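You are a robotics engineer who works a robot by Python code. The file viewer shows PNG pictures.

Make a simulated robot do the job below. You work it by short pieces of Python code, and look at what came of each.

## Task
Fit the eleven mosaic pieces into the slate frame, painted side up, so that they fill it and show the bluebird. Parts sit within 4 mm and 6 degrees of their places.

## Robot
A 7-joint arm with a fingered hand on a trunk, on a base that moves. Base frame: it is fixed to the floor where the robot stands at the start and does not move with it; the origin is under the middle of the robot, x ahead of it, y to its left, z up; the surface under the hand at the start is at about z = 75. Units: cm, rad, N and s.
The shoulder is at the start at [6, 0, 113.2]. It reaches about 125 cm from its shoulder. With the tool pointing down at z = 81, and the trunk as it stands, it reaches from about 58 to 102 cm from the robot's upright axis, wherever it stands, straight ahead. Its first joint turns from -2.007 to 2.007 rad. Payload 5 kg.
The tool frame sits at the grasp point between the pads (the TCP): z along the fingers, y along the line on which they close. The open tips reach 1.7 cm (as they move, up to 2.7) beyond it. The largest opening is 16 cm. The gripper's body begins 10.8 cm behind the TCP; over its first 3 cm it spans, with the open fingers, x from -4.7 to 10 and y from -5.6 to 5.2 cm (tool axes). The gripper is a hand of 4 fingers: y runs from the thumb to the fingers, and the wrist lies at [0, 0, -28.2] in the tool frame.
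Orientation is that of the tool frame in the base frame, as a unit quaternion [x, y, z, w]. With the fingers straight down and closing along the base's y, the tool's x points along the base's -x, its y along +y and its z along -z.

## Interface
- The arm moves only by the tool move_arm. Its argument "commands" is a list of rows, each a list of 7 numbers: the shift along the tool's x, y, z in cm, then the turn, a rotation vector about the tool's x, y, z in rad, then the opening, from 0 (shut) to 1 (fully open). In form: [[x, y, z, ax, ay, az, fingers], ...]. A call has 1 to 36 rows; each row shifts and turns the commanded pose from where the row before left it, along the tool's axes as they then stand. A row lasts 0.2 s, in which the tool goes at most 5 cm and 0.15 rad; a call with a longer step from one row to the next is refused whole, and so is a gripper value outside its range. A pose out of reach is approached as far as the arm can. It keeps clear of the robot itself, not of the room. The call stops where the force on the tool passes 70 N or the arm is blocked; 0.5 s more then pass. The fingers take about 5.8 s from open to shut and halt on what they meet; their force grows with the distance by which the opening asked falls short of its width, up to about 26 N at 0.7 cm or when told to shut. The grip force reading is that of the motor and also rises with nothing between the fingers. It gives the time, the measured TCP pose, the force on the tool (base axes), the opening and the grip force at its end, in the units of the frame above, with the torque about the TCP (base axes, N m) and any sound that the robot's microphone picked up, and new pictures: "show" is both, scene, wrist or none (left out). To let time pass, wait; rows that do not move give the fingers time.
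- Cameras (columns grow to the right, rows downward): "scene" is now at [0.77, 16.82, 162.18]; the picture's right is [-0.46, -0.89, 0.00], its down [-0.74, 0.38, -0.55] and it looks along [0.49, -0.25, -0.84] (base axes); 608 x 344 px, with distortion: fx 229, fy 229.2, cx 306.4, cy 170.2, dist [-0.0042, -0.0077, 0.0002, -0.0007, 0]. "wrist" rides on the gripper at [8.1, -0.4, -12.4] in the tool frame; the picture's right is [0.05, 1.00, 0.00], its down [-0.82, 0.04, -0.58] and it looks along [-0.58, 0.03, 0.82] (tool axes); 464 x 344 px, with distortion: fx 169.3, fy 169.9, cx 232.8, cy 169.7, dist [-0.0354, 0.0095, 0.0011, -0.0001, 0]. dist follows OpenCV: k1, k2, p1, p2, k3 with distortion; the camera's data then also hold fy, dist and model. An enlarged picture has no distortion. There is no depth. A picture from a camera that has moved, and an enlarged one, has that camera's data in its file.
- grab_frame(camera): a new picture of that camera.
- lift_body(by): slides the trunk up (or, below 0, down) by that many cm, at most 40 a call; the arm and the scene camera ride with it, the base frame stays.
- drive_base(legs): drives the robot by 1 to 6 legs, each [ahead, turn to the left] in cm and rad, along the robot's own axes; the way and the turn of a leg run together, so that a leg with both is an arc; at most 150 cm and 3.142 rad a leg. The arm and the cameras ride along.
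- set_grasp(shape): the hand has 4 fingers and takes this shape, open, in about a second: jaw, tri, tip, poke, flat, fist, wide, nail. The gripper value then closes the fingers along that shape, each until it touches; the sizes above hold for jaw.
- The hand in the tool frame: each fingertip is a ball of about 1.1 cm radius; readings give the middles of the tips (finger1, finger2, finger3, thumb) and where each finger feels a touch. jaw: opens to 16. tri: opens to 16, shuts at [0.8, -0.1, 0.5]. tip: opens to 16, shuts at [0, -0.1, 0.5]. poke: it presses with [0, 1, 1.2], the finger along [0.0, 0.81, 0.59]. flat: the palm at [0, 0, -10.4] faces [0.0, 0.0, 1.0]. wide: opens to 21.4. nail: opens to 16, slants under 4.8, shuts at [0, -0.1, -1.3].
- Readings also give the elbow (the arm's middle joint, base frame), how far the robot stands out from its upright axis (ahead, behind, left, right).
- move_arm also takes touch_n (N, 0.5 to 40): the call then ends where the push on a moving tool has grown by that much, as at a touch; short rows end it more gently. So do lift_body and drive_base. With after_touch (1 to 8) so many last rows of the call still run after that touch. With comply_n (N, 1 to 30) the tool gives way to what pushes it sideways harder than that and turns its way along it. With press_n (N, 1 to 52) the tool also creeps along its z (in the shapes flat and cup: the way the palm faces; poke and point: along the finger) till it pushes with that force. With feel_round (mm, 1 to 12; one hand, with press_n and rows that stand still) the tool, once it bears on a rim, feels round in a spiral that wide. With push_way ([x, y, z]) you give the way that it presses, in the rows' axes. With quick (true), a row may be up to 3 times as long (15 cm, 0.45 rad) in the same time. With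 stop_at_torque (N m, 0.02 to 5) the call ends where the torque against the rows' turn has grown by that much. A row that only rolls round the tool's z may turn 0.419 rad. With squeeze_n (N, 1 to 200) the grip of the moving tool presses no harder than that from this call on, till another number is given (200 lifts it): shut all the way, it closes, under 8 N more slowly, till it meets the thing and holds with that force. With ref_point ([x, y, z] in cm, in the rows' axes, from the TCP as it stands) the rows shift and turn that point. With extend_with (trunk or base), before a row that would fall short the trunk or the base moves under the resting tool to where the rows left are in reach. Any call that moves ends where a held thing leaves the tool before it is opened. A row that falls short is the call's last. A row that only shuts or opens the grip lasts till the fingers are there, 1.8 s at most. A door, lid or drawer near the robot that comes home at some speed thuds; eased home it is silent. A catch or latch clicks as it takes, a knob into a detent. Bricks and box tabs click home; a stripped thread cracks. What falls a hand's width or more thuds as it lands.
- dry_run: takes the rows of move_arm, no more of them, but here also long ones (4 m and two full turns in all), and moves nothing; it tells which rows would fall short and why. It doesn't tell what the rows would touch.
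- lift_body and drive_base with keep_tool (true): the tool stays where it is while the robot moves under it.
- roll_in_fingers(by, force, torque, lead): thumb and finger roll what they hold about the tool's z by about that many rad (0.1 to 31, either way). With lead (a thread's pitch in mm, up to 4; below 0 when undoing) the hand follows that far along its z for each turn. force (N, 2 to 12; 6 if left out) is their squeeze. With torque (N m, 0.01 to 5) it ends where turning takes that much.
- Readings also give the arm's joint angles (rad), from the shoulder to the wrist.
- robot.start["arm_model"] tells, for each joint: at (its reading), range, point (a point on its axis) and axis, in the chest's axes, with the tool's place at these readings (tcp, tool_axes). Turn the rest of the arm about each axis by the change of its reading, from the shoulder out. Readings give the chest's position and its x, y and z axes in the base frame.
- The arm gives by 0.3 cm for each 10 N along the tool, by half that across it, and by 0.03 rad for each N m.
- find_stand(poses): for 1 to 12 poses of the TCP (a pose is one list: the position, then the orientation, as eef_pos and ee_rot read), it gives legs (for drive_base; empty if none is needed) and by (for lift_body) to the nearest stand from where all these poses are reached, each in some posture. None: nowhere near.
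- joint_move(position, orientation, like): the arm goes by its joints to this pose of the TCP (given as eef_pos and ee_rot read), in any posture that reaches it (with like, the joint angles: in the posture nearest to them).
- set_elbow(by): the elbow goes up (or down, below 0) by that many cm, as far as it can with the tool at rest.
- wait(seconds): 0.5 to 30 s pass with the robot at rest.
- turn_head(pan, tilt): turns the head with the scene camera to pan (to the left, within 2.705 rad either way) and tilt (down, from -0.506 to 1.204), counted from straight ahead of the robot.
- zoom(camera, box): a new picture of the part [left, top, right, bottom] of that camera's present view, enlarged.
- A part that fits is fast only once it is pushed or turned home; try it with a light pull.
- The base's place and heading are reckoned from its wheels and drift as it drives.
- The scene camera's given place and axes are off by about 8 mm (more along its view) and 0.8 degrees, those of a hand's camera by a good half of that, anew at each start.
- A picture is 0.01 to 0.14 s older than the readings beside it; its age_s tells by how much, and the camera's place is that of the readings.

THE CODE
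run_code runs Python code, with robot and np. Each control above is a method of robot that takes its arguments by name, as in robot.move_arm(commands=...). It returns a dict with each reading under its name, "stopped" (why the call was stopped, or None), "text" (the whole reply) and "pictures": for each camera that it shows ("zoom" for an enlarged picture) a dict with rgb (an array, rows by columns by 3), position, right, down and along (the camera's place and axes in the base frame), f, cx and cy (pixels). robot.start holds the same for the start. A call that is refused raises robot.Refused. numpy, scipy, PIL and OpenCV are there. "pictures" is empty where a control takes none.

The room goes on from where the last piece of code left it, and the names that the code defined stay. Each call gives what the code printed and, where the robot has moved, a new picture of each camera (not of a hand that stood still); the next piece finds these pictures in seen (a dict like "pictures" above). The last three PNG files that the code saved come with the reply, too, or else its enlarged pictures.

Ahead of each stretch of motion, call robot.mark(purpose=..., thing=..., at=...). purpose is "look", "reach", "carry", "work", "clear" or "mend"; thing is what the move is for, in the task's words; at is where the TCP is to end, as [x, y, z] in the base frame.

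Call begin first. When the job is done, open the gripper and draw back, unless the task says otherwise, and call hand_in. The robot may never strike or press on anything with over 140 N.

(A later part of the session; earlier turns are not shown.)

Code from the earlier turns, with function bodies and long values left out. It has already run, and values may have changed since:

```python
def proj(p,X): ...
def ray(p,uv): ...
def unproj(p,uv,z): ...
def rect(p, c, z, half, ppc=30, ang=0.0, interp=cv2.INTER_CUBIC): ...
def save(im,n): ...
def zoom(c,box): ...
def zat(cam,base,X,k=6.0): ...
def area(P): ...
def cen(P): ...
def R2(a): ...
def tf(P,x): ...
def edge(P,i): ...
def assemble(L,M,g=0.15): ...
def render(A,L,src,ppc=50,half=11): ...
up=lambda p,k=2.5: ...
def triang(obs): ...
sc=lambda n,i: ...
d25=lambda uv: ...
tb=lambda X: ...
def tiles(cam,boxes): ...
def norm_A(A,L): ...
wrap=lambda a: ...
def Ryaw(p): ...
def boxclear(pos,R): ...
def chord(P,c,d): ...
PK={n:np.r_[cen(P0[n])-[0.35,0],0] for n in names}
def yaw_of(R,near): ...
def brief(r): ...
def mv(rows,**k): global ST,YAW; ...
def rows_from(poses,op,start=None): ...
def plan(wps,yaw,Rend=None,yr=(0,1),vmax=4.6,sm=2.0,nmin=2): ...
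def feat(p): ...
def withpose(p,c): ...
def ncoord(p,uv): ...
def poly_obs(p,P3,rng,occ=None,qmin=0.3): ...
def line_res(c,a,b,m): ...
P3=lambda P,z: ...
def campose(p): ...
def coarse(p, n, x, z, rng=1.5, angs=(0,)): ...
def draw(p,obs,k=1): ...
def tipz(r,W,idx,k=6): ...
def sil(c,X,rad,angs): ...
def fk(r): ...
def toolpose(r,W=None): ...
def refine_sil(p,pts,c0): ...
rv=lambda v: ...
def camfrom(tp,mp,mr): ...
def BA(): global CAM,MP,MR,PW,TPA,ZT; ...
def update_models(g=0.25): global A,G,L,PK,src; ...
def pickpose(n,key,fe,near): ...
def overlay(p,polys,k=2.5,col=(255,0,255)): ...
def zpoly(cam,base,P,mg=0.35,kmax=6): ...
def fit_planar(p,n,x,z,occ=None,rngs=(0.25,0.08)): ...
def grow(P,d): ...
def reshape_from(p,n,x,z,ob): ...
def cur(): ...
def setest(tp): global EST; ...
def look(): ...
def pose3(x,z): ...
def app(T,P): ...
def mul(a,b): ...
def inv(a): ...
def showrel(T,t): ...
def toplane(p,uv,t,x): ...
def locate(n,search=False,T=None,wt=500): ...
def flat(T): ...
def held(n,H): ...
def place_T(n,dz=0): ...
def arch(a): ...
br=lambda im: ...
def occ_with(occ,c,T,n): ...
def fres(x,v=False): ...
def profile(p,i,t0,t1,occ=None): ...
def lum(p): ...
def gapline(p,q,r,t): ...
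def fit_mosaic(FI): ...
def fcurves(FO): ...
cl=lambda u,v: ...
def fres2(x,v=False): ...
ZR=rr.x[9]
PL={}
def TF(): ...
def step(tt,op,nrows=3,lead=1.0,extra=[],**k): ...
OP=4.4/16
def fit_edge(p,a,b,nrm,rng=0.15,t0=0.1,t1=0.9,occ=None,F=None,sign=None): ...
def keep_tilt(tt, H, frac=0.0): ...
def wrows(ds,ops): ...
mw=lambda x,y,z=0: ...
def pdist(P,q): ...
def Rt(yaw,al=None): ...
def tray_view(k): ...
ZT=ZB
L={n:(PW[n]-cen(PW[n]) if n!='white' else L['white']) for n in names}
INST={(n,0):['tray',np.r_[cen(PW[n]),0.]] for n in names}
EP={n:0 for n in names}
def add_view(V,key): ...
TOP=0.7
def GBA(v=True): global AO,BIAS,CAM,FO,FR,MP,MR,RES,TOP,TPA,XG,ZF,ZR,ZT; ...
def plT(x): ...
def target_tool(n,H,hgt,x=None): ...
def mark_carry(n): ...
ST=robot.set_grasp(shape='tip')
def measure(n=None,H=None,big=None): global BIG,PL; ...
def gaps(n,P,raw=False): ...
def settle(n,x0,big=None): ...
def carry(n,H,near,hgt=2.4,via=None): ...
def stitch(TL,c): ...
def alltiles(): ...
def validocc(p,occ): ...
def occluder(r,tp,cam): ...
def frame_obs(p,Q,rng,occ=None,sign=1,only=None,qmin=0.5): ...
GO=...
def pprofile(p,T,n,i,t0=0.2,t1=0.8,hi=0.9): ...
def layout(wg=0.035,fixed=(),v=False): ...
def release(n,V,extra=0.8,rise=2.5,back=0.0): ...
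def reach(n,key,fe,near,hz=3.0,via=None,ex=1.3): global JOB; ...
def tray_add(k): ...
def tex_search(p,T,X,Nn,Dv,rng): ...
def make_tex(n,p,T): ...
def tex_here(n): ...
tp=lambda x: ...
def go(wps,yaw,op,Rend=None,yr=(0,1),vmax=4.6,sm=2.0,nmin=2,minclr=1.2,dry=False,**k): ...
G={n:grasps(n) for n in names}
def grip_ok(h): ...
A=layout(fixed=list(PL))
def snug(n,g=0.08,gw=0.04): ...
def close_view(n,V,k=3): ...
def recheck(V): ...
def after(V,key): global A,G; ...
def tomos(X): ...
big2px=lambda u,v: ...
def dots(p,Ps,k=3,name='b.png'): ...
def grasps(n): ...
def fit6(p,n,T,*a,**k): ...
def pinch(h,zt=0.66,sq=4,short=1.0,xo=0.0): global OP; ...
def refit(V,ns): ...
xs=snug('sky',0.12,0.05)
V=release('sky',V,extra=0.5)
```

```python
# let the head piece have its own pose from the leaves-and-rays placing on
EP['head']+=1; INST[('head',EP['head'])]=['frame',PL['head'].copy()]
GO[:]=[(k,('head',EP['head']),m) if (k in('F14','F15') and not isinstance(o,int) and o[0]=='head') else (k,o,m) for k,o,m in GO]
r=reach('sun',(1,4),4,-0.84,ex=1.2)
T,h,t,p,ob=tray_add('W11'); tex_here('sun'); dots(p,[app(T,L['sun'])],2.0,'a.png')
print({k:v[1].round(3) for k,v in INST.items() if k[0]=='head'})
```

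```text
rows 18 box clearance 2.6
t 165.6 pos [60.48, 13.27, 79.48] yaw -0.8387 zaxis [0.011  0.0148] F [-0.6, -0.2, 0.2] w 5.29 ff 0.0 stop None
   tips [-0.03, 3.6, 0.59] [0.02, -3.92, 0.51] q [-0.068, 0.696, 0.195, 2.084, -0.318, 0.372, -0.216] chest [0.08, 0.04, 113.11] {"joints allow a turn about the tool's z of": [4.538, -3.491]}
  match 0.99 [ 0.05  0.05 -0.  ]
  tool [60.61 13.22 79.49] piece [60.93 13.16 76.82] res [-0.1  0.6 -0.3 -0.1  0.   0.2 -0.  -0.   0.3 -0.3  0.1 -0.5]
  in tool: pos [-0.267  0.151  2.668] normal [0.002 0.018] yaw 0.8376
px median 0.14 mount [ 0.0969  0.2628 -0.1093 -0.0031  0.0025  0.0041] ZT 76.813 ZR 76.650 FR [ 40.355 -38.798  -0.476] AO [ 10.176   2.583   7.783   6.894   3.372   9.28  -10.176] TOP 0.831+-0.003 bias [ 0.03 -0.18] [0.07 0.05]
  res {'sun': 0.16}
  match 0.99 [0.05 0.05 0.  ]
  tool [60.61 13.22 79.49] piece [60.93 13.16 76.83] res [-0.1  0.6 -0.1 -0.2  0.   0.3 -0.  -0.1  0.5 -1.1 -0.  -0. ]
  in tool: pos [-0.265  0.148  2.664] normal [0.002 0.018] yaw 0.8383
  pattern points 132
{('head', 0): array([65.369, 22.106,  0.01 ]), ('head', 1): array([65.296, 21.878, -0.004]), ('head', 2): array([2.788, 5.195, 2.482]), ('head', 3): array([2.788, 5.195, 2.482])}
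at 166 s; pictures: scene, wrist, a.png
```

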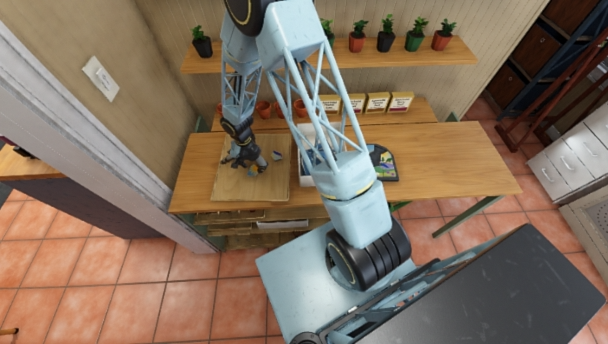

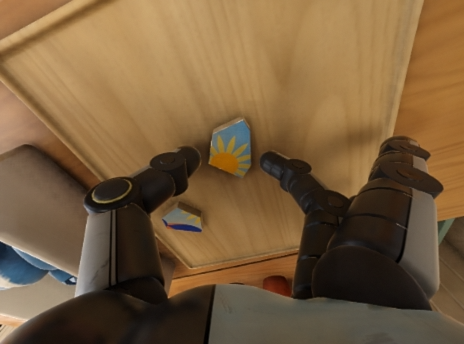

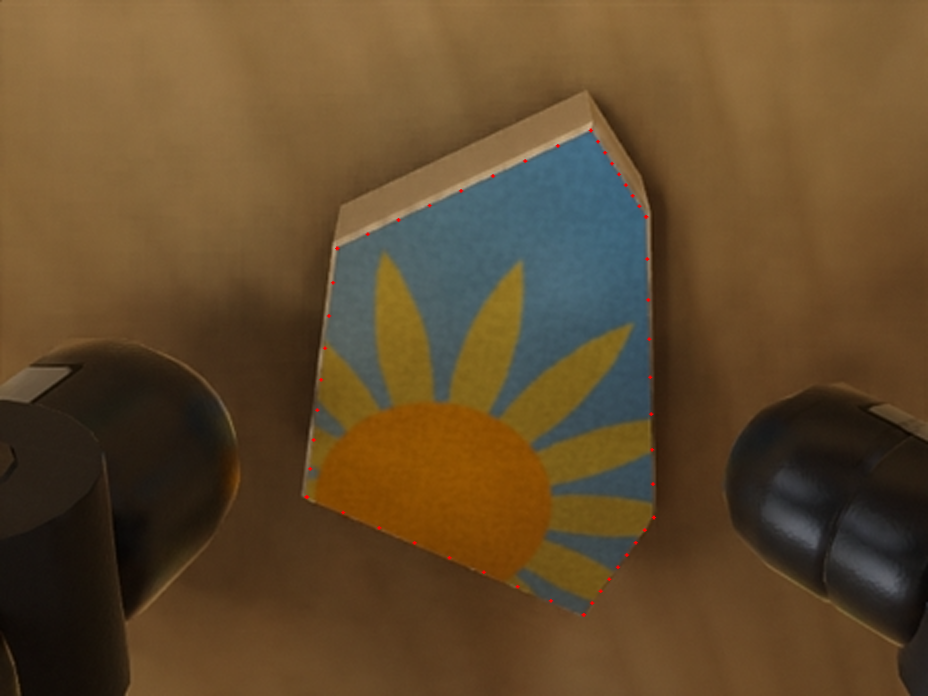

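```python
h=mul(inv(TPA['W11']),pose3(PK['sun'],ZT))
T,h,t,p,ob=pinch(h,zt=0.64); grip_ok(h)
xs=snug('sun',0.14,0.05); A['sun']=xs
mark_carry('sun'); r=carry('sun',h,-2.69,2.4)
V=measure('sun',h)
```

```text
d [-0.12  0.1   2.04] turn [0.    0.    0.004]
t 166.5 pos [60.66, 13.24, 77.55] yaw -0.8476 zaxis [0.0111 0.0148] F [0.3, -0.7, 0.5] w 5.29 ff 0.0 stop None
   tips [-0.03, 3.6, 0.59] [0.02, -3.92, 0.51] q [-0.084, 0.735, 0.176, 2.075, -0.323, 0.342, -0.204] chest [0.08, 0.03, 113.11] {'touch': [None, None, None, [-0.57, -4.49, 1.75]], "joints allow a turn about the tool's z of": [4.538, -3.491]}
  match 0.98 [-0.05  0.05  0.  ]
  pattern used 132 median px 0.05
  tool [60.65 13.19 77.5 ] piece [60.82 13.12 76.81] res [-0.2  0.3 -0.1 -3.   0.  -0.   0.   0.   0.   0.  -0.3  0.3]
  in tool: pos [-0.171  0.063  0.691] normal [0.001 0.015] yaw 0.8391
  d [-0.02  0.01  0.05] turn [ 0.     0.    -0.001]
t 167.9 pos [60.64, 13.25, 77.54] yaw -0.8468 zaxis [0.011  0.0148] F [-0.6, 0.2, 0.1] w 3.85 ff 4.0 stop None
   tips [-0.01, 2.88, 0.54] [-0.03, -3.24, 0.41] q [-0.084, 0.735, 0.176, 2.075, -0.323, 0.342, -0.204] chest [0.08, 0.04, 113.11] {'mean force': [-0.16, -0.21, 0.42], 'touch': [None, [-0.16, 1.98, 0.74], None, [-0.19, -2.07, 0.72]], "joints allow a turn about the tool's z of": [4.538, -3.491]}
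  match 0.98 [0.   0.05 0.  ]
  pattern used 131 median px 0.05
  tool [60.63 13.2  77.49] piece [60.84 13.14 76.82] res [-0.   0.   0.3 -2.9  0.   0.   0.1  0.1 -0.1 -0.5  0.7 -0.3]
  in tool: pos [-0.186  0.109  0.674] normal [0.001 0.016] yaw 0.8392
  snug [-0.005  0.012 -0.002] {'sky': [0.13, 0.16], 'leafsun': [0.16, 0.18], 'wall0': [0.04, 0.05], 'wall1': [0.03, 0.06], 'wall7': [0.06, 0.07]}
[ 44.25 -44.21  80.55] -2.692368513640952
rows 19 box clearance 3.6
t 172.4 pos [44.53, -44.25, 80.8] yaw -2.6938 zaxis [ 0.0064 -0.0191] F [1.4, 0.1, 0.0] w 3.82 ff 4.3 stop None
   tips [-0.01, 2.88, 0.54] [0.03, -3.14, 0.46] q [0.723, 0.693, -0.159, 2.025, 0.232, 0.421, 0.066] chest [0.09, -0.01, 113.13] {'touch': [None, [-0.14, 1.97, 0.67], None, [-0.12, -2.04, 0.63]], "joints allow a turn about the tool's z of": [3.665, -4.189]}
  pattern used 129 median px 0.12
  frame edges [0, 2, 3, 4, 5] 5 piece edges 28 rms 0.32 corr [-0.02 -0.03  0.06] [-0.0004 -0.0035  0.0004] sd [0.008 0.007 0.01 ]
  held edges 6 rms 0.59 in tool [-0.146  0.141  0.642] [0.003 0.023]
  off place [0.3  0.02 0.  ] bottom above floor 2.740 tilt [0.0024 0.0006]
  gaps {'sky': [0.07, 0.1], 'leafsun': [0.43, 0.46], 'wall0': [-0.21, -0.2], 'wall1': [-0.09, -0.07], 'wall7': [-0.23, -0.23]}
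at 172 s; pictures: scene, wrist, a.png
```

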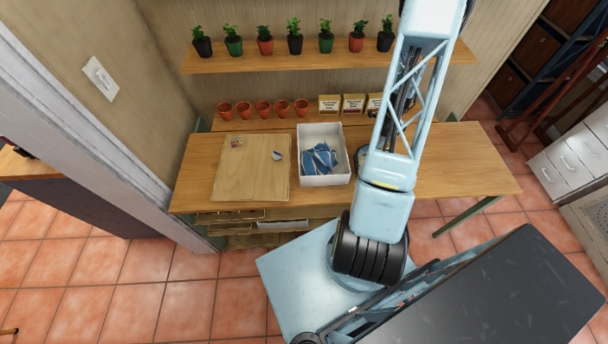

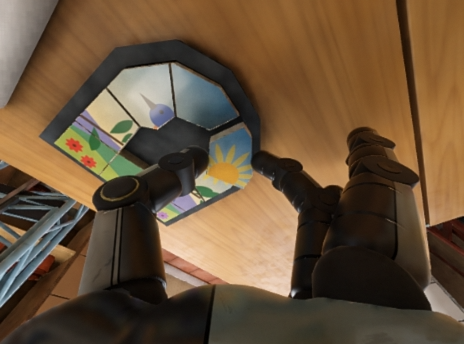

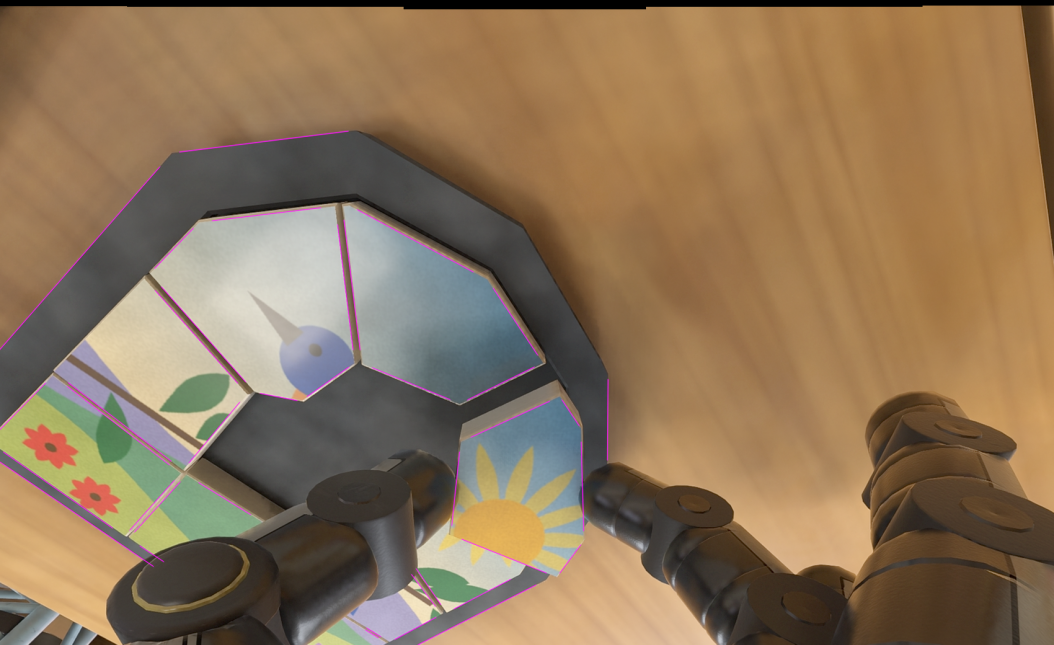

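```python
add_view(V,'F16')
r=step(keep_tilt(target_tool('sun',V['H'],1.65,xs),V['H'],0.0),OP,3,1.5)
V=measure('sun',V['H'])
```

```text
step [-0.274  0.119 -1.09 ] [ 0.      0.     -0.0003]
t 173.3 pos [44.25, -44.14, 79.7] yaw -2.6919 zaxis [ 0.0084 -0.0186] F [0.1, 1.0, -0.5] w 3.82 ff 4.4 stop None
   tips [-0.01, 2.88, 0.54] [0.03, -3.14, 0.46] q [0.731, 0.71, -0.15, 2.03, 0.236, 0.398, 0.059] chest [0.09, 0.0, 113.13] {'touch': [None, [-0.07, 2.01, 0.7], None, [-0.13, -2.1, 0.6]], "joints allow a turn about the tool's z of": [3.665, -4.189]}
  pattern used 129 median px 0.14
  frame edges [0, 1, 2, 3, 4, 5] 7 piece edges 30 rms 0.32 corr [-0.04 -0.03  0.02] [-0.0006 -0.0028  0.0003] sd [0.006 0.006 0.008]
  held edges 6 rms 1.03 in tool [-0.147  0.139  0.641] [0.002 0.026]
  off place [ 0.037  0.041 -0.001] bottom above floor 1.560 tilt [ 0.0046 -0.0019]
  gaps {'sky': [0.07, 0.11], 'leafsun': [0.21, 0.24], 'wall0': [0.04, 0.05], 'wall1': [0.06, 0.08], 'wall7': [0.03, 0.04]}
at 173 s; pictures: scene, wrist, a.png
```

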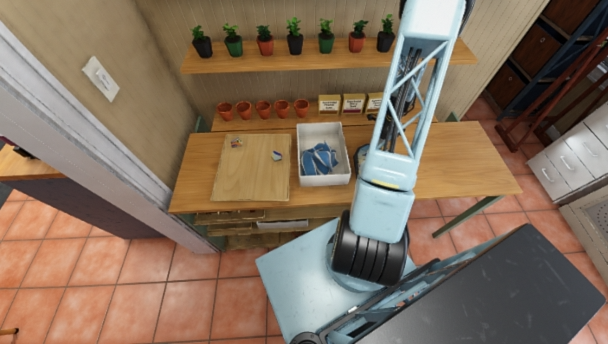

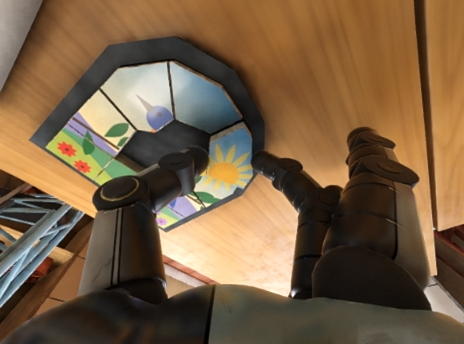

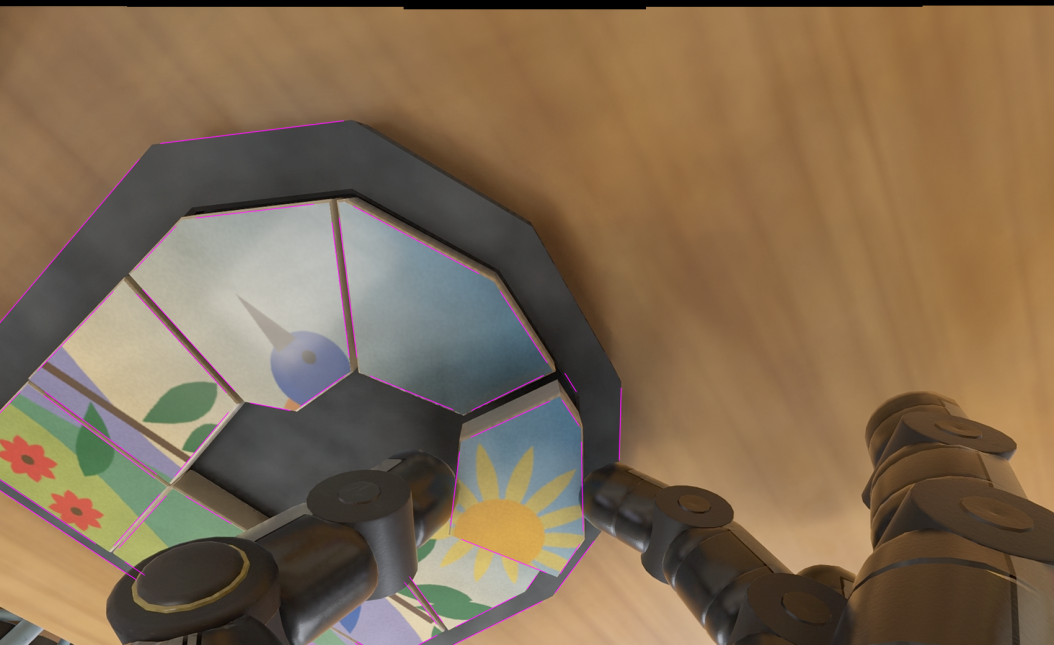

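```python
r=step(keep_tilt(target_tool('sun',V['H'],0.36,xs+[-0.01,0.0,0]),V['H'],0.0),OP,3,1.5)
V=measure('sun',V['H'])
```

```text
step [-0.057 -0.018 -1.2  ] [ 0.     -0.      0.0005]
t 174.2 pos [44.18, -44.13, 78.53] yaw -2.6919 zaxis [ 0.0084 -0.0186] F [0.2, -1.1, 0.9] w 3.82 ff 3.8 stop None
   tips [-0.01, 2.88, 0.54] [0.03, -3.14, 0.46] q [0.738, 0.731, -0.141, 2.03, 0.241, 0.375, 0.054] chest [0.08, 0.01, 113.13] {'touch': [None, [-0.16, 2.12, 1.05], None, [-0.08, -2.1, 0.61]], "joints allow a turn about the tool's z of": [3.665, -4.189]}
  pattern used 129 median px 0.15
  frame edges [0, 1, 2, 3, 4, 5] 7 piece edges 29 rms 0.32 corr [-0.06 -0.02  0.04] [-0.0003 -0.0012 -0.0007] sd [0.005 0.005 0.007]
  held edges 6 rms 0.91 in tool [-0.144  0.134  0.637] [0.001 0.02 ]
  off place [-0.053  0.056  0.   ] bottom above floor 0.383 tilt [-0.0009  0.0023]
  gaps {'sky': [0.07, 0.11], 'leafsun': [0.15, 0.18], 'wall0': [0.12, 0.13], 'wall1': [0.1, 0.13], 'wall7': [0.12, 0.12]}
at 174 s; pictures: scene, wrist, a.png
```

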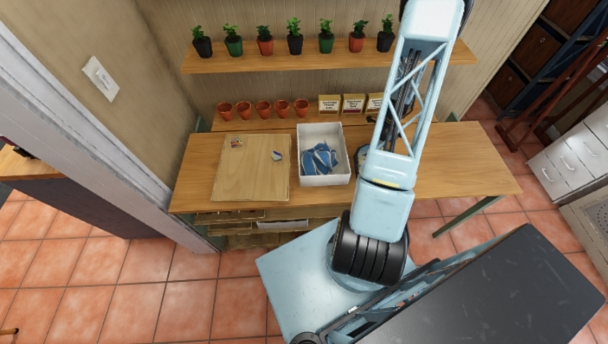

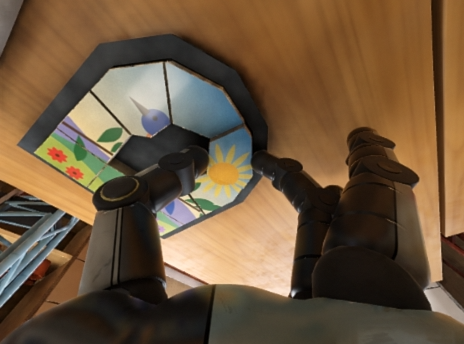

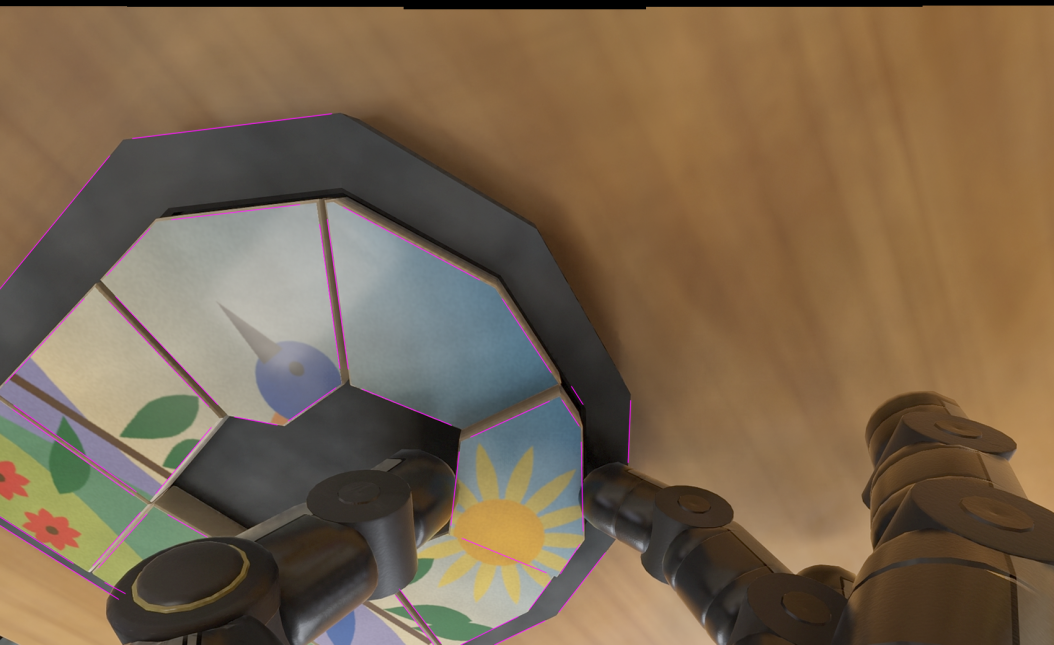

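```python
r=mv(wrows([mw(0.04,-0.03),mw(0.035,-0.025)],[OP*16]*2))
V=measure('sun',V['H'])
g_=gaps('sun',app(V['Tm'],P3(L['sun'],-1.2))[:,:2],True); assert min(v.min() for v in g_.values())>-0.04 and g_['wall0'].mean()<0.09
V=release('sun',V,extra=0.45)
if 'sun' in PL: after(V,'F17')
for n in ('breast','wing'): print(n,gaps(n,tf(L[n],A[n])))
```

```text
t 175.0 pos [44.19, -44.3, 78.47] yaw -2.6919 zaxis [ 0.0088 -0.0205] F [-0.8, 0.4, -0.2] w 3.82 ff 4.1 stop None
   tips [-0.01, 2.88, 0.54] [0.0, -3.24, 0.42] q [0.738, 0.733, -0.143, 2.026, 0.241, 0.377, 0.054] chest [0.07, 0.02, 113.13] {'touch': [None, [-0.15, 2.2, 1.1], None, [-0.11, -2.12, 0.63]], "joints allow a turn about the tool's z of": [3.665, -4.189]}
  pattern used 131 median px 0.14
  frame edges [0, 1, 2, 3, 4, 5] 6 piece edges 29 rms 0.31 corr [-0.02 -0.02  0.05] [-0.0007 -0.0017 -0.0006] sd [0.005 0.005 0.008]
  held edges 6 rms 0.66 in tool [-0.146  0.093  0.628] [0.    0.006]
  off place [ 0.003 -0.036 -0.001] bottom above floor 0.356 tilt [-0.0134  0.0101]
  gaps {'sky': [0.16, 0.2], 'leafsun': [0.16, 0.2], 'wall0': [0.0, 0.02], 'wall1': [-0.02, 0.01], 'wall7': [0.04, 0.05]}
t 177.4 pos [44.1, -44.24, 81.04] yaw -2.6899 zaxis [ 0.0088 -0.0205] F [0.2, -0.1, 0.5] w 4.51 ff 0.0 stop None
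   tips [0.03, 3.39, 0.69] [-0.03, -3.5, 0.47] q [0.728, 0.686, -0.157, 2.035, 0.232, 0.415, 0.061] chest [0.07, 0.0, 113.13] {"joints allow a turn about the tool's z of": [3.665, -4.189]}
  pattern used 132 median px 0.10
  frame edges [0, 1, 2, 3, 4, 5] 6 piece edges 28 rms 0.30 corr [-0.05 -0.01  0.01] [ 0.0003 -0.002  -0.0011] sd [0.008 0.007 0.009]
  held edges 6 rms 0.54 in tool [-0.087  0.085  3.469] [-0.003  0.014]
  off place [-0.057 -0.027 -0.003] bottom above floor 0.025 tilt [-0.0085  0.0012]
  gaps {'sky': [0.15, 0.2], 'leafsun': [0.1, 0.16], 'wall0': [0.07, 0.09], 'wall1': [0.03, 0.06], 'wall7': [0.11, 0.11]}
  SEATED sun off [-0.076 -0.035 -0.003] res [ 1.   1.  -0.3  0.3  0.3  0.3  0.2  0.2  0.6  0.1 -1.   0.8]
px median 0.14 mount [ 0.0924  0.2594 -0.1075 -0.0032  0.0023  0.0042] ZT 76.816 ZR 76.642 FR [ 40.358 -38.797  -0.476] AO [ 10.177   2.584   7.784   6.895   3.373   9.281 -10.177] TOP 0.827+-0.003 bias [ 0.11 -0.27] [0.07 0.04]
seam 0.155 res sd 0.014 
{'white': [0.059, 0.075, -0.003], 'red': [0.028, -0.043, -0.005], 'purple': [-0.024, 0.04, 0.003], 'tail': [-0.118, 0.044, 0.008], 'branch': [-0.032, -0.013, 0.0], 'head': [-0.009, -0.048, 0.002], 'leafsun': [-0.073, 0.009, 0.0], 'sky': [-0.017, -0.018, 0.009], 'sun': [-0.104, -0.039, -0.007]}
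seam 0.134 res sd 0.026 
breast {'white': [0.1, 0.09], 'branch': [0.18, 0.16], 'head': [0.1, 0.12], 'tail': [0.16, 0.19]}
wing {'tail': [0.22, 0.23], 'head': [0.13, 0.13], 'sky': [0.12, 0.16], 'sun': [0.12, 0.1], 'leafsun': [0.14, 0.14]}
at 177 s; pictures: scene, wrist, a.png
```

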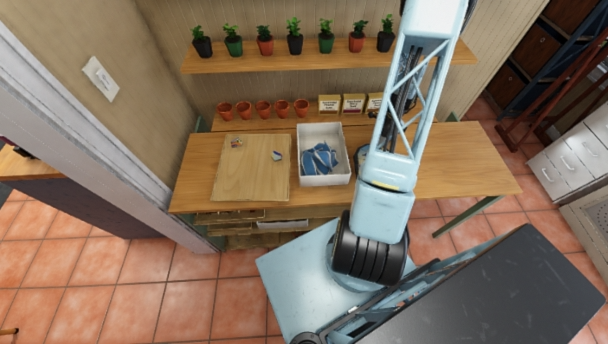

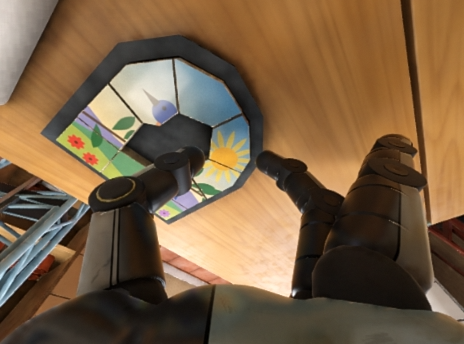

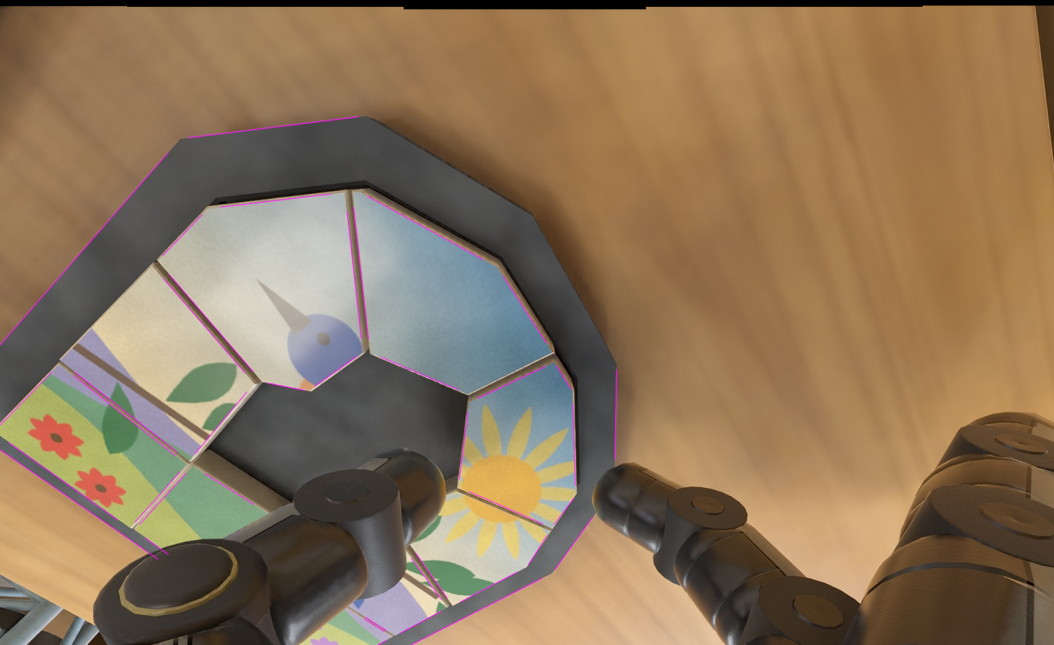

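```python
r=reach('breast',(1,4),4,0.02,ex=1.1)
T,h,t,p,ob=tray_add('W12'); tex_here('breast'); dots(p,[app(T,L['breast'])],2.4,'a.png'); print(G['breast'][(1,4)])
```

```text
rows 23 box clearance 3.1
t 182.5 pos [80.14, 15.05, 79.89] yaw 0.0060 zaxis [-0.0061  0.02  ] F [-0.3, 0.4, 0.5] w 6.1 ff 0.1 stop None
   tips [0.0, 4.11, 0.71] [-0.03, -4.34, 0.41] q [0.086, 0.967, 0.429, 1.511, -0.482, 0.771, -1.049] chest [0.0, 0.01, 113.09] {"joints allow a turn about the tool's z of": [5.061, -2.269]}
  match 0.99 [-0.1  -0.05 -0.  ]
  tool [80.09 15.03 79.86] piece [79.93 14.69 76.89] res [-0.2  0.3  0.1  0.2 -0.2 -0.3  0.3  0.1  0.1 -0.4]
  in tool: pos [ 0.147 -0.403  2.965] normal [0.005 0.02 ] yaw -0.0043
px median 0.13 mount [ 0.0911  0.2606 -0.1062 -0.0032  0.0024  0.0042] ZT 76.820 ZR 76.641 FR [ 40.358 -38.797  -0.476] AO [ 10.177   2.583   7.784   6.894   3.372   9.28  -10.177] TOP 0.827+-0.003 bias [ 0.1  -0.26] [0.07 0.04]
  res {'breast': 0.51}
  match 0.99 [-0.1  -0.05  0.  ]
  tool [80.09 15.03 79.86] piece [79.93 14.69 76.88] res [-0.2  0.3  0.   0.   0.1 -0.3  0.2 -0.1 -0.  -0. ]
  in tool: pos [ 0.143 -0.402  2.974] normal [0.005 0.02 ] yaw -0.0033
  pattern points 156
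{'cost': 10.950487095726576, 'an': 1.5882496193148399, 'c': array([0.19628009, 0.21485892]), 'w': 5.018817653792781, 'ang': 10.800821425616311, 'com': 0.007483283505513243, 'mg': 1.2053357402222298, 'e': (4, 1)}
at 183 s; pictures: scene, wrist, a.png
```

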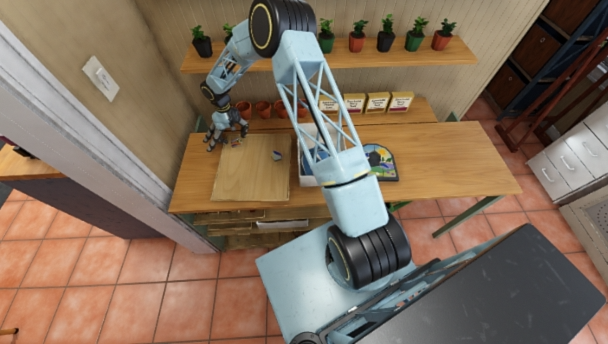

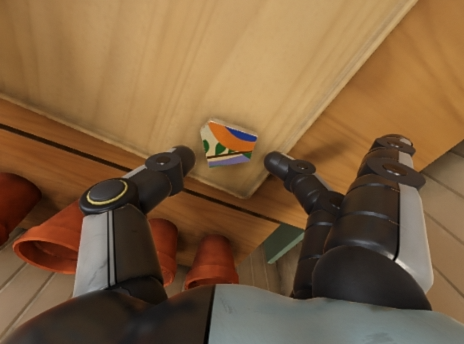

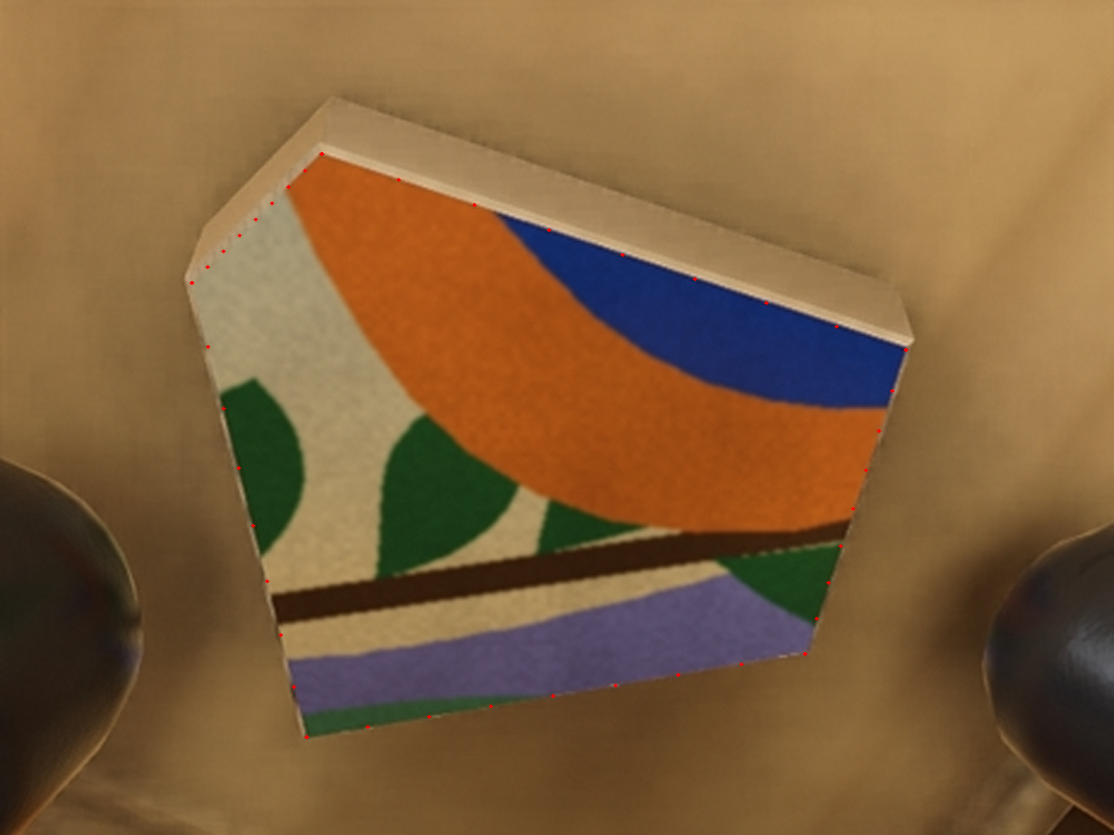

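```python
print(cur())
print(JOB)
```

```text
(array([80.1274007 , 15.05889494, 79.85465562]), array([[-0.99996612, -0.00591479, -0.00572413],
       [-0.00602739,  0.99978464,  0.01985803],
       [ 0.00560544,  0.01989186, -0.99978642]]))
{'n': 'breast', 'key': (1, 4), 'fe': 4, 'yaw': 0.0028397915223425767, 'op': 6.215071179273112, 'w': 5.115071179273111}
at 183 s; pictures: none, as the robot has not moved
```

```python
h=mul(inv(TPA['W12']),pose3(PK['breast'],ZT)); print(h[0].round(2))
T,h,t,p,ob=pinch(h,zt=0.64)
print(h[0].round(3),h[1].round(3),ST.get('touch'))
grip_ok(h)
```

```text
[ 0.13 -0.4   3.  ]
  d [-0.06 -0.09  2.36] turn [ 0.     0.    -0.014]
t 183.4 pos [79.98, 15.07, 77.55] yaw 0.0160 zaxis [-0.0062  0.0199] F [0.0, 0.5, -0.3] w 6.1 ff 0.0 stop None
   tips [0.0, 4.11, 0.71] [-0.03, -4.34, 0.41] q [0.08, 0.998, 0.417, 1.506, -0.494, 0.745, -1.054] chest [0.03, 0.02, 113.09] {"joints allow a turn about the tool's z of": [5.061, -2.269]}
  match 0.99 [0. 0. 0.]
  pattern used 154 median px 0.05
  tool [80.05 14.97 77.54] piece [79.92 14.73 76.88] res [-0.5  0.  -0.4 -0.3  0.4 -0.2  0.2 -0.   0.2 -0.4]
  in tool: pos [ 0.129 -0.244  0.654] normal [0.007 0.017] yaw -0.0148
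  d [-0.07  0.07  0.02] turn [ 0.     0.    -0.003]
t 185.2 pos [79.98, 15.07, 77.6] yaw 0.0160 zaxis [-0.0062  0.0199] F [-0.6, -0.1, 0.1] w 4.79 ff 3.6 stop None
   tips [0.02, 3.4, 0.62] [0.01, -3.63, 0.41] q [0.08, 0.997, 0.417, 1.508, -0.494, 0.744, -1.054] chest [0.03, 0.01, 113.09] {'mean force': [0.17, 0.23, 0.21], 'touch': [None, [0.16, 2.49, 0.75], None, [0.13, -2.68, 0.75]], "joints allow a turn about the tool's z of": [5.061, -2.269]}
  match 0.99 [-0.1 -0.1  0. ]
  pattern used 149 median px 0.06
  tool [80.03 14.97 77.58] piece [79.88 14.68 76.92] res [-0.5  0.1 -0.1 -1.   0.6 -0.1  0.  -0.  -0.2 -0.2]
  in tool: pos [ 0.152 -0.306  0.656] normal [0.002 0.011] yaw -0.0148
[ 0.152 -0.306  0.656] [[-1.    -0.015  0.002]
 [-0.015  1.     0.011]
 [-0.002  0.011 -1.   ]] [None, [0.16, 2.49, 0.75], None, [0.13, -2.68, 0.75]]
at 185 s; pictures: scene, wrist, a.png
```

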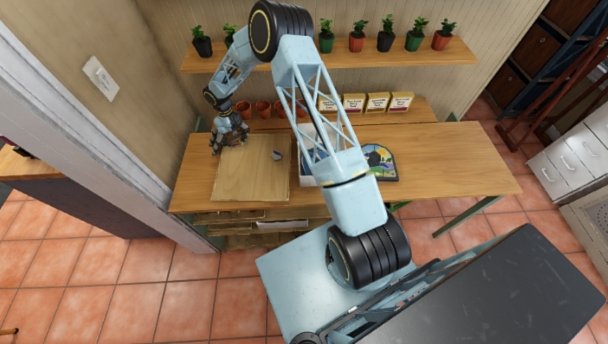

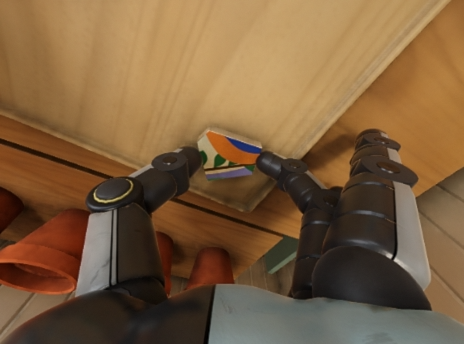

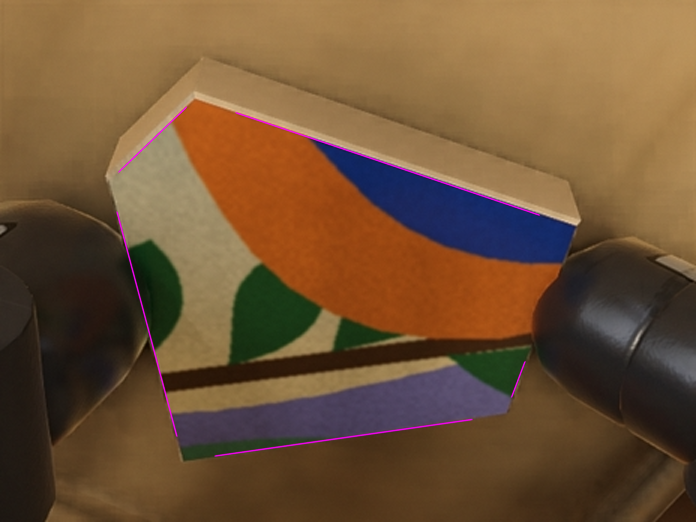

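```python
n='breast'
print(gaps(n,tf(L[n],A[n]))); xs=snug(n,0.11)
mark_carry(n); r=carry(n,h,-3.64,2.5)
V=measure(n,h)
```

```text
{'white': [0.1, 0.09], 'branch': [0.17, 0.16], 'head': [0.1, 0.12], 'tail': [0.16, 0.18]}
  snug [-0.005  0.002 -0.001] {'white': [0.09, 0.09], 'branch': [0.17, 0.16], 'head': [0.1, 0.12], 'tail': [0.16, 0.19]}
[ 39.26 -37.37  80.63] -3.6547785781539726
rows 30 box clearance 3.6
t 191.9 pos [39.39, -37.62, 80.2] yaw -3.6490 zaxis [-0.0015 -0.0058] F [0.3, -1.1, -1.3] w 4.79 ff 4.2 stop None
   tips [0.02, 3.4, 0.62] [0.01, -3.63, 0.41] q [0.59, 0.642, -0.293, 2.224, 0.532, 0.333, 0.744] chest [0.02, -0.02, 113.13] {'touch': [None, [0.21, 2.46, 0.74], None, [0.18, -2.75, 0.69]], "joints allow a turn about the tool's z of": [2.793, -5.411]}
  pattern used 146 median px 0.44
  frame edges [0, 1, 2, 3, 4, 5] 6 piece edges 32 rms 0.33 corr [-0.05  0.03 -0.03] [-0.0008 -0.001   0.0016] sd [0.008 0.006 0.005]
  placed branch changed by [-0.     0.026  0.   ] edges 1
  placed leafsun changed by [ 0.006 -0.002 -0.007] edges 5
  held edges 5 rms 0.26 in tool [ 0.177 -0.315  0.623] [0.005 0.004]
  off place [ 0.233 -0.226  0.012] bottom above floor 2.176 tilt [0.0018 0.0034]
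  gaps {'white': [0.32, 0.26], 'branch': [0.49, 0.43], 'head': [0.1, 0.09], 'tail': [-0.01, -0.01]}
at 192 s; pictures: scene, wrist, a.png
```

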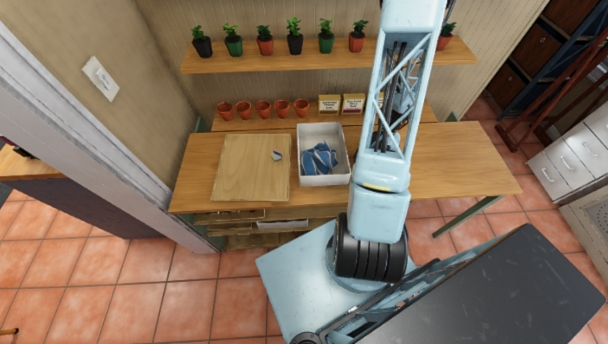

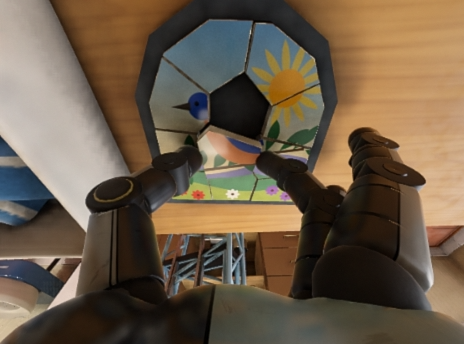

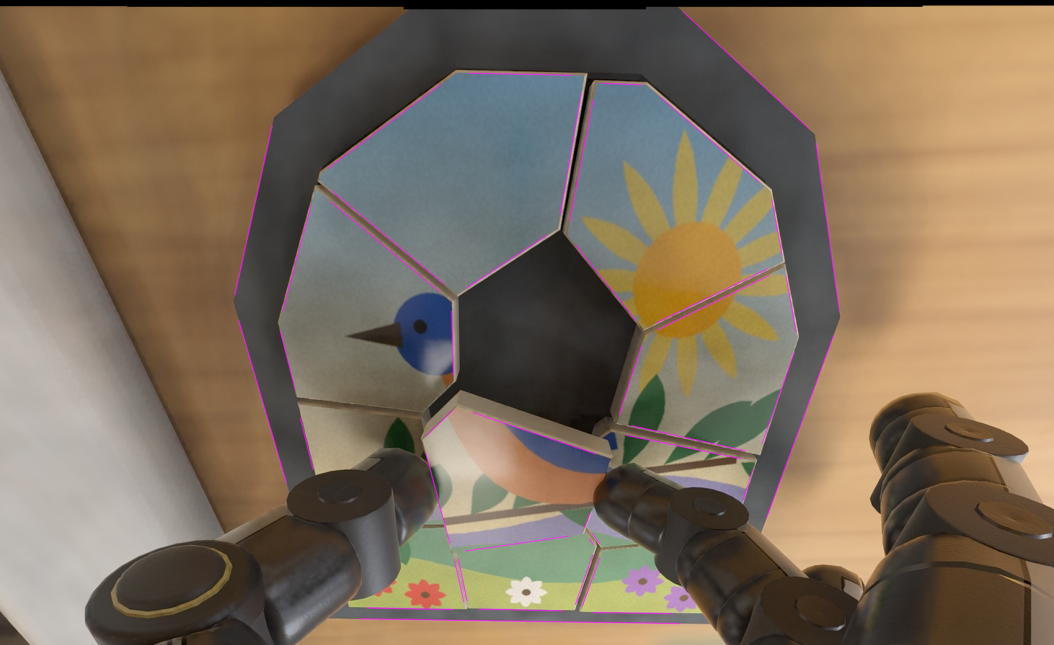

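```python
xs=A[n].copy()
step(keep_tilt(target_tool(n,V['H'],1.6,xs),V['H']),OP,3,1.3)
V=measure(n,V['H'])
```

```text
step [-0.103  0.314 -0.576] [-0.      0.     -0.0122]
t 193.0 pos [39.34, -37.29, 79.72] yaw -3.6592 zaxis [-0.0001 -0.0082] F [0.3, -0.8, -0.6] w 4.79 ff 3.9 stop None
   tips [0.02, 3.4, 0.62] [0.01, -3.63, 0.41] q [0.59, 0.651, -0.286, 2.227, 0.545, 0.323, 0.75] chest [0.01, -0.0, 113.13] {'touch': [None, [0.17, 2.52, 0.82], None, [0.2, -2.7, 0.75]], "joints allow a turn about the tool's z of": [2.793, -5.411]}
  pattern used 148 median px 0.45
  frame edges [0, 1, 2, 3, 4, 5] 6 piece edges 32 rms 0.30 corr [ 0.01 -0.01 -0.04] [-0.0004 -0.0007 -0.0005] sd [0.007 0.005 0.005]
  held edges 5 rms 0.45 in tool [ 0.178 -0.316  0.622] [0.007 0.004]
  off place [ 0.12   0.111 -0.002] bottom above floor 1.647 tilt [0.0033 0.0042]
  gaps {'white': [0.24, 0.24], 'branch': [0.11, 0.11], 'head': [-0.07, -0.05], 'tail': [0.27, 0.31]}
at 193 s; pictures: scene, wrist, a.png
```

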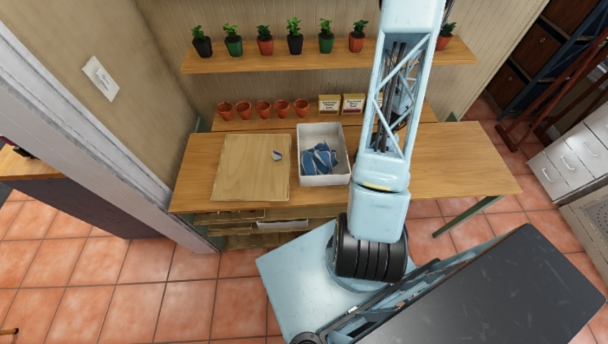

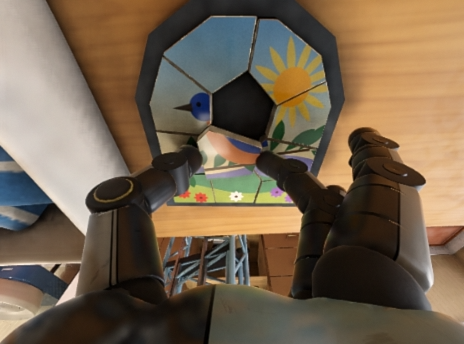

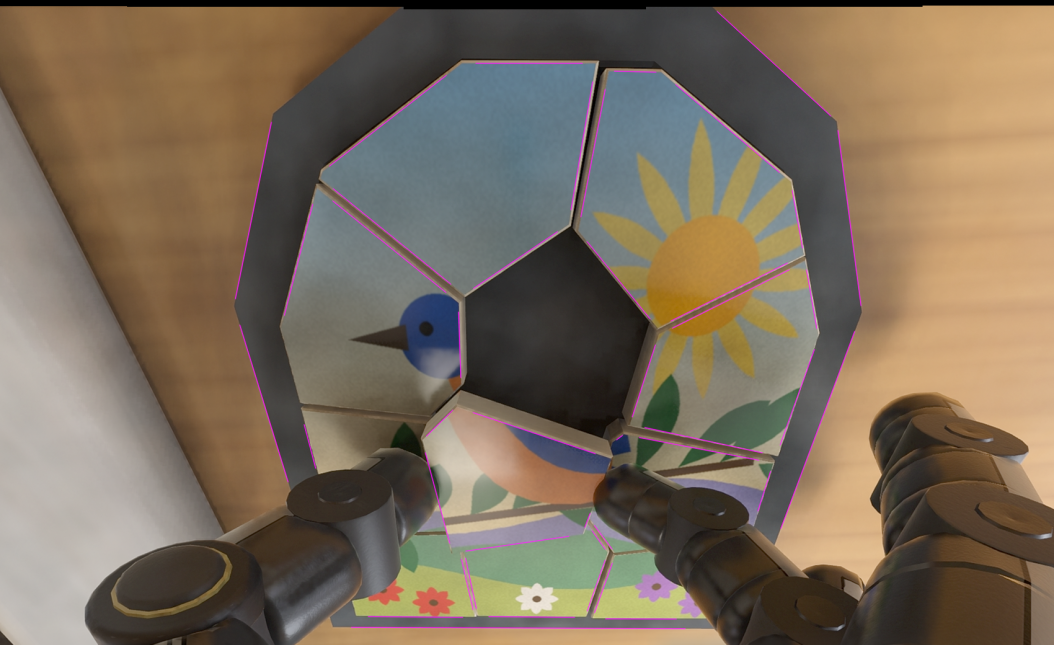

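```python
step(keep_tilt(target_tool(n,V['H'],1.3,xs),V['H']),OP,3,1.6)
V=measure(n,V['H'])
```

```text
step [-0.153 -0.043 -0.347] [-0.      0.      0.0022]
t 193.9 pos [39.24, -37.49, 79.38] yaw -3.6636 zaxis [-0.0021 -0.0077] F [-0.5, -0.3, -1.6] w 4.79 ff 4.1 stop None
   tips [0.02, 3.4, 0.62] [0.01, -3.63, 0.41] q [0.599, 0.658, -0.279, 2.227, 0.548, 0.314, 0.744] chest [0.02, -0.03, 113.13] {'touch': [None, [0.24, 2.55, 0.81], None, [0.22, -2.72, 0.77]], "joints allow a turn about the tool's z of": [2.793, -5.411]}
  pattern used 147 median px 0.44
  frame edges [0, 1, 2, 3, 4, 5, 6] 7 piece edges 32 rms 0.30 corr [-0.06  0.07 -0.  ] [-0.0007 -0.0009  0.0007] sd [0.006 0.005 0.004]
  held edges 5 rms 1.09 in tool [ 0.179 -0.317  0.621] [0.008 0.001]
  off place [ 0.021 -0.057 -0.002] bottom above floor 1.309 tilt [0.0052 0.0067]
  gaps {'white': [0.11, 0.11], 'branch': [0.27, 0.26], 'head': [0.12, 0.14], 'tail': [0.08, 0.12]}
at 194 s; pictures: scene, wrist, a.png
```

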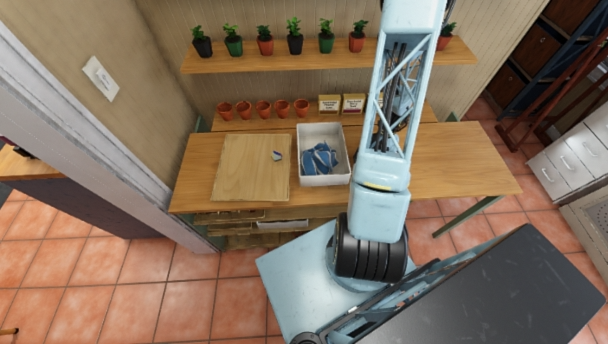

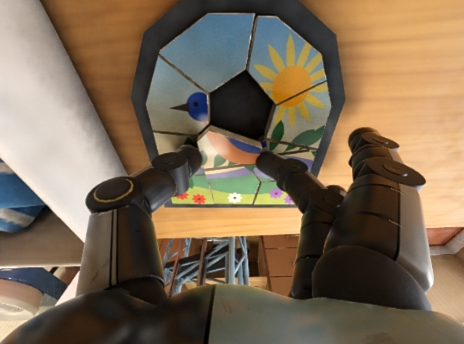

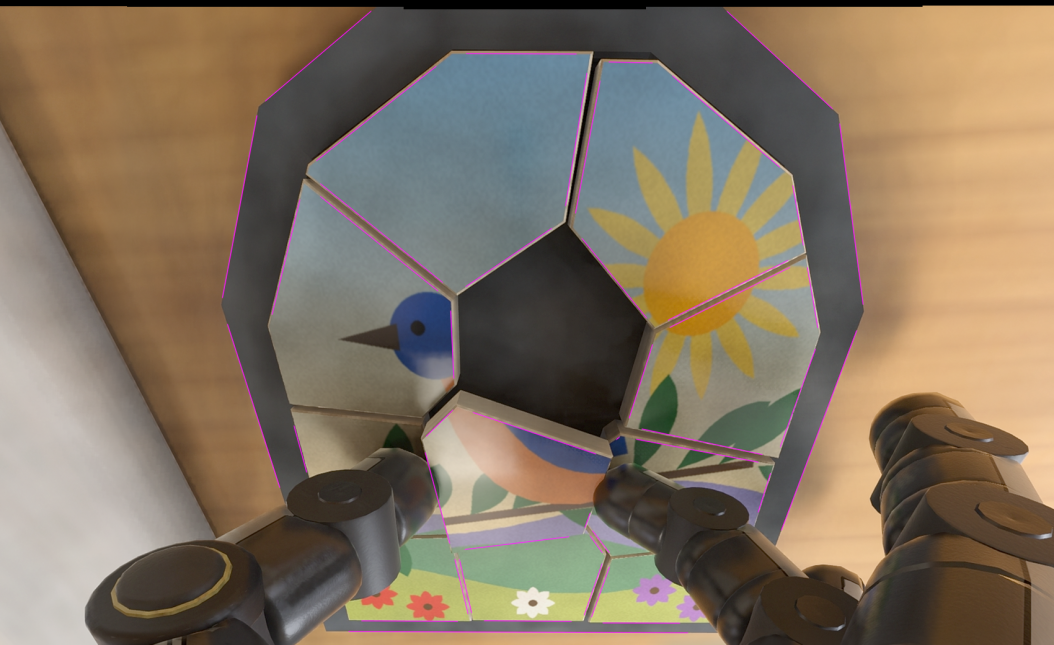

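```python
V=release(n,V,extra=0.7,rise=2.0)
if n in PL: after(V,'F18')
```

```text
t 196.2 pos [39.21, -37.31, 81.46] yaw -3.6636 zaxis [-0.0021 -0.0077] F [0.6, -0.2, 0.3] w 5.75 ff 0.0 stop None
   tips [-0.01, 3.88, 0.6] [0.01, -4.12, 0.4] q [0.567, 0.618, -0.316, 2.234, 0.527, 0.353, 0.764] chest [0.03, -0.01, 113.13] {"joints allow a turn about the tool's z of": [2.793, -5.411]}
  pattern used 127 median px 0.29
  frame edges [0, 1, 2, 3, 4, 5, 6] 7 piece edges 38 rms 0.42 corr [ 0.01  0.03 -0.01] [-0.0021 -0.0012  0.0002] sd [0.008 0.008 0.005]
  held edges 5 rms 0.53 in tool [ 0.268 -0.232  3.856] [ 0.005 -0.001]
  off place [ 0.073 -0.059 -0.012] bottom above floor 0.101 tilt [0.0015 0.0094]
  gaps {'white': [0.16, 0.2], 'branch': [0.25, 0.29], 'head': [0.08, 0.11], 'tail': [0.07, 0.14]}
  SEATED breast off [ 0.018 -0.054 -0.013] res [-1.  -1.  -1.1 -0.6 -0.  -0.8 -0.5 -0.5 -0.7 -0.7]
px median 0.14 mount [ 0.0908  0.2601 -0.1062 -0.0033  0.0024  0.0041] ZT 76.823 ZR 76.640 FR [ 40.357 -38.798  -0.476] AO [ 10.177   2.584   7.784   6.895   3.373   9.281 -10.177] TOP 0.829+-0.003 bias [ 0.01 -0.26] [0.07 0.04]
seam 0.160 res sd 0.014 
{'white': [0.061, 0.076, -0.003], 'red': [0.03, -0.045, -0.004], 'purple': [-0.022, 0.043, 0.003], 'tail': [-0.118, 0.048, 0.008], 'branch': [-0.033, -0.014, 0.0], 'head': [-0.015, -0.05, 0.002], 'leafsun': [-0.076, 0.009, -0.0], 'sky': [-0.02, -0.018, 0.009], 'sun': [-0.105, -0.037, -0.006], 'breast': [0.041, -0.051, -0.013]}
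seam 0.126 res sd 0.024
at 196 s; pictures: scene, wrist, a.png
```

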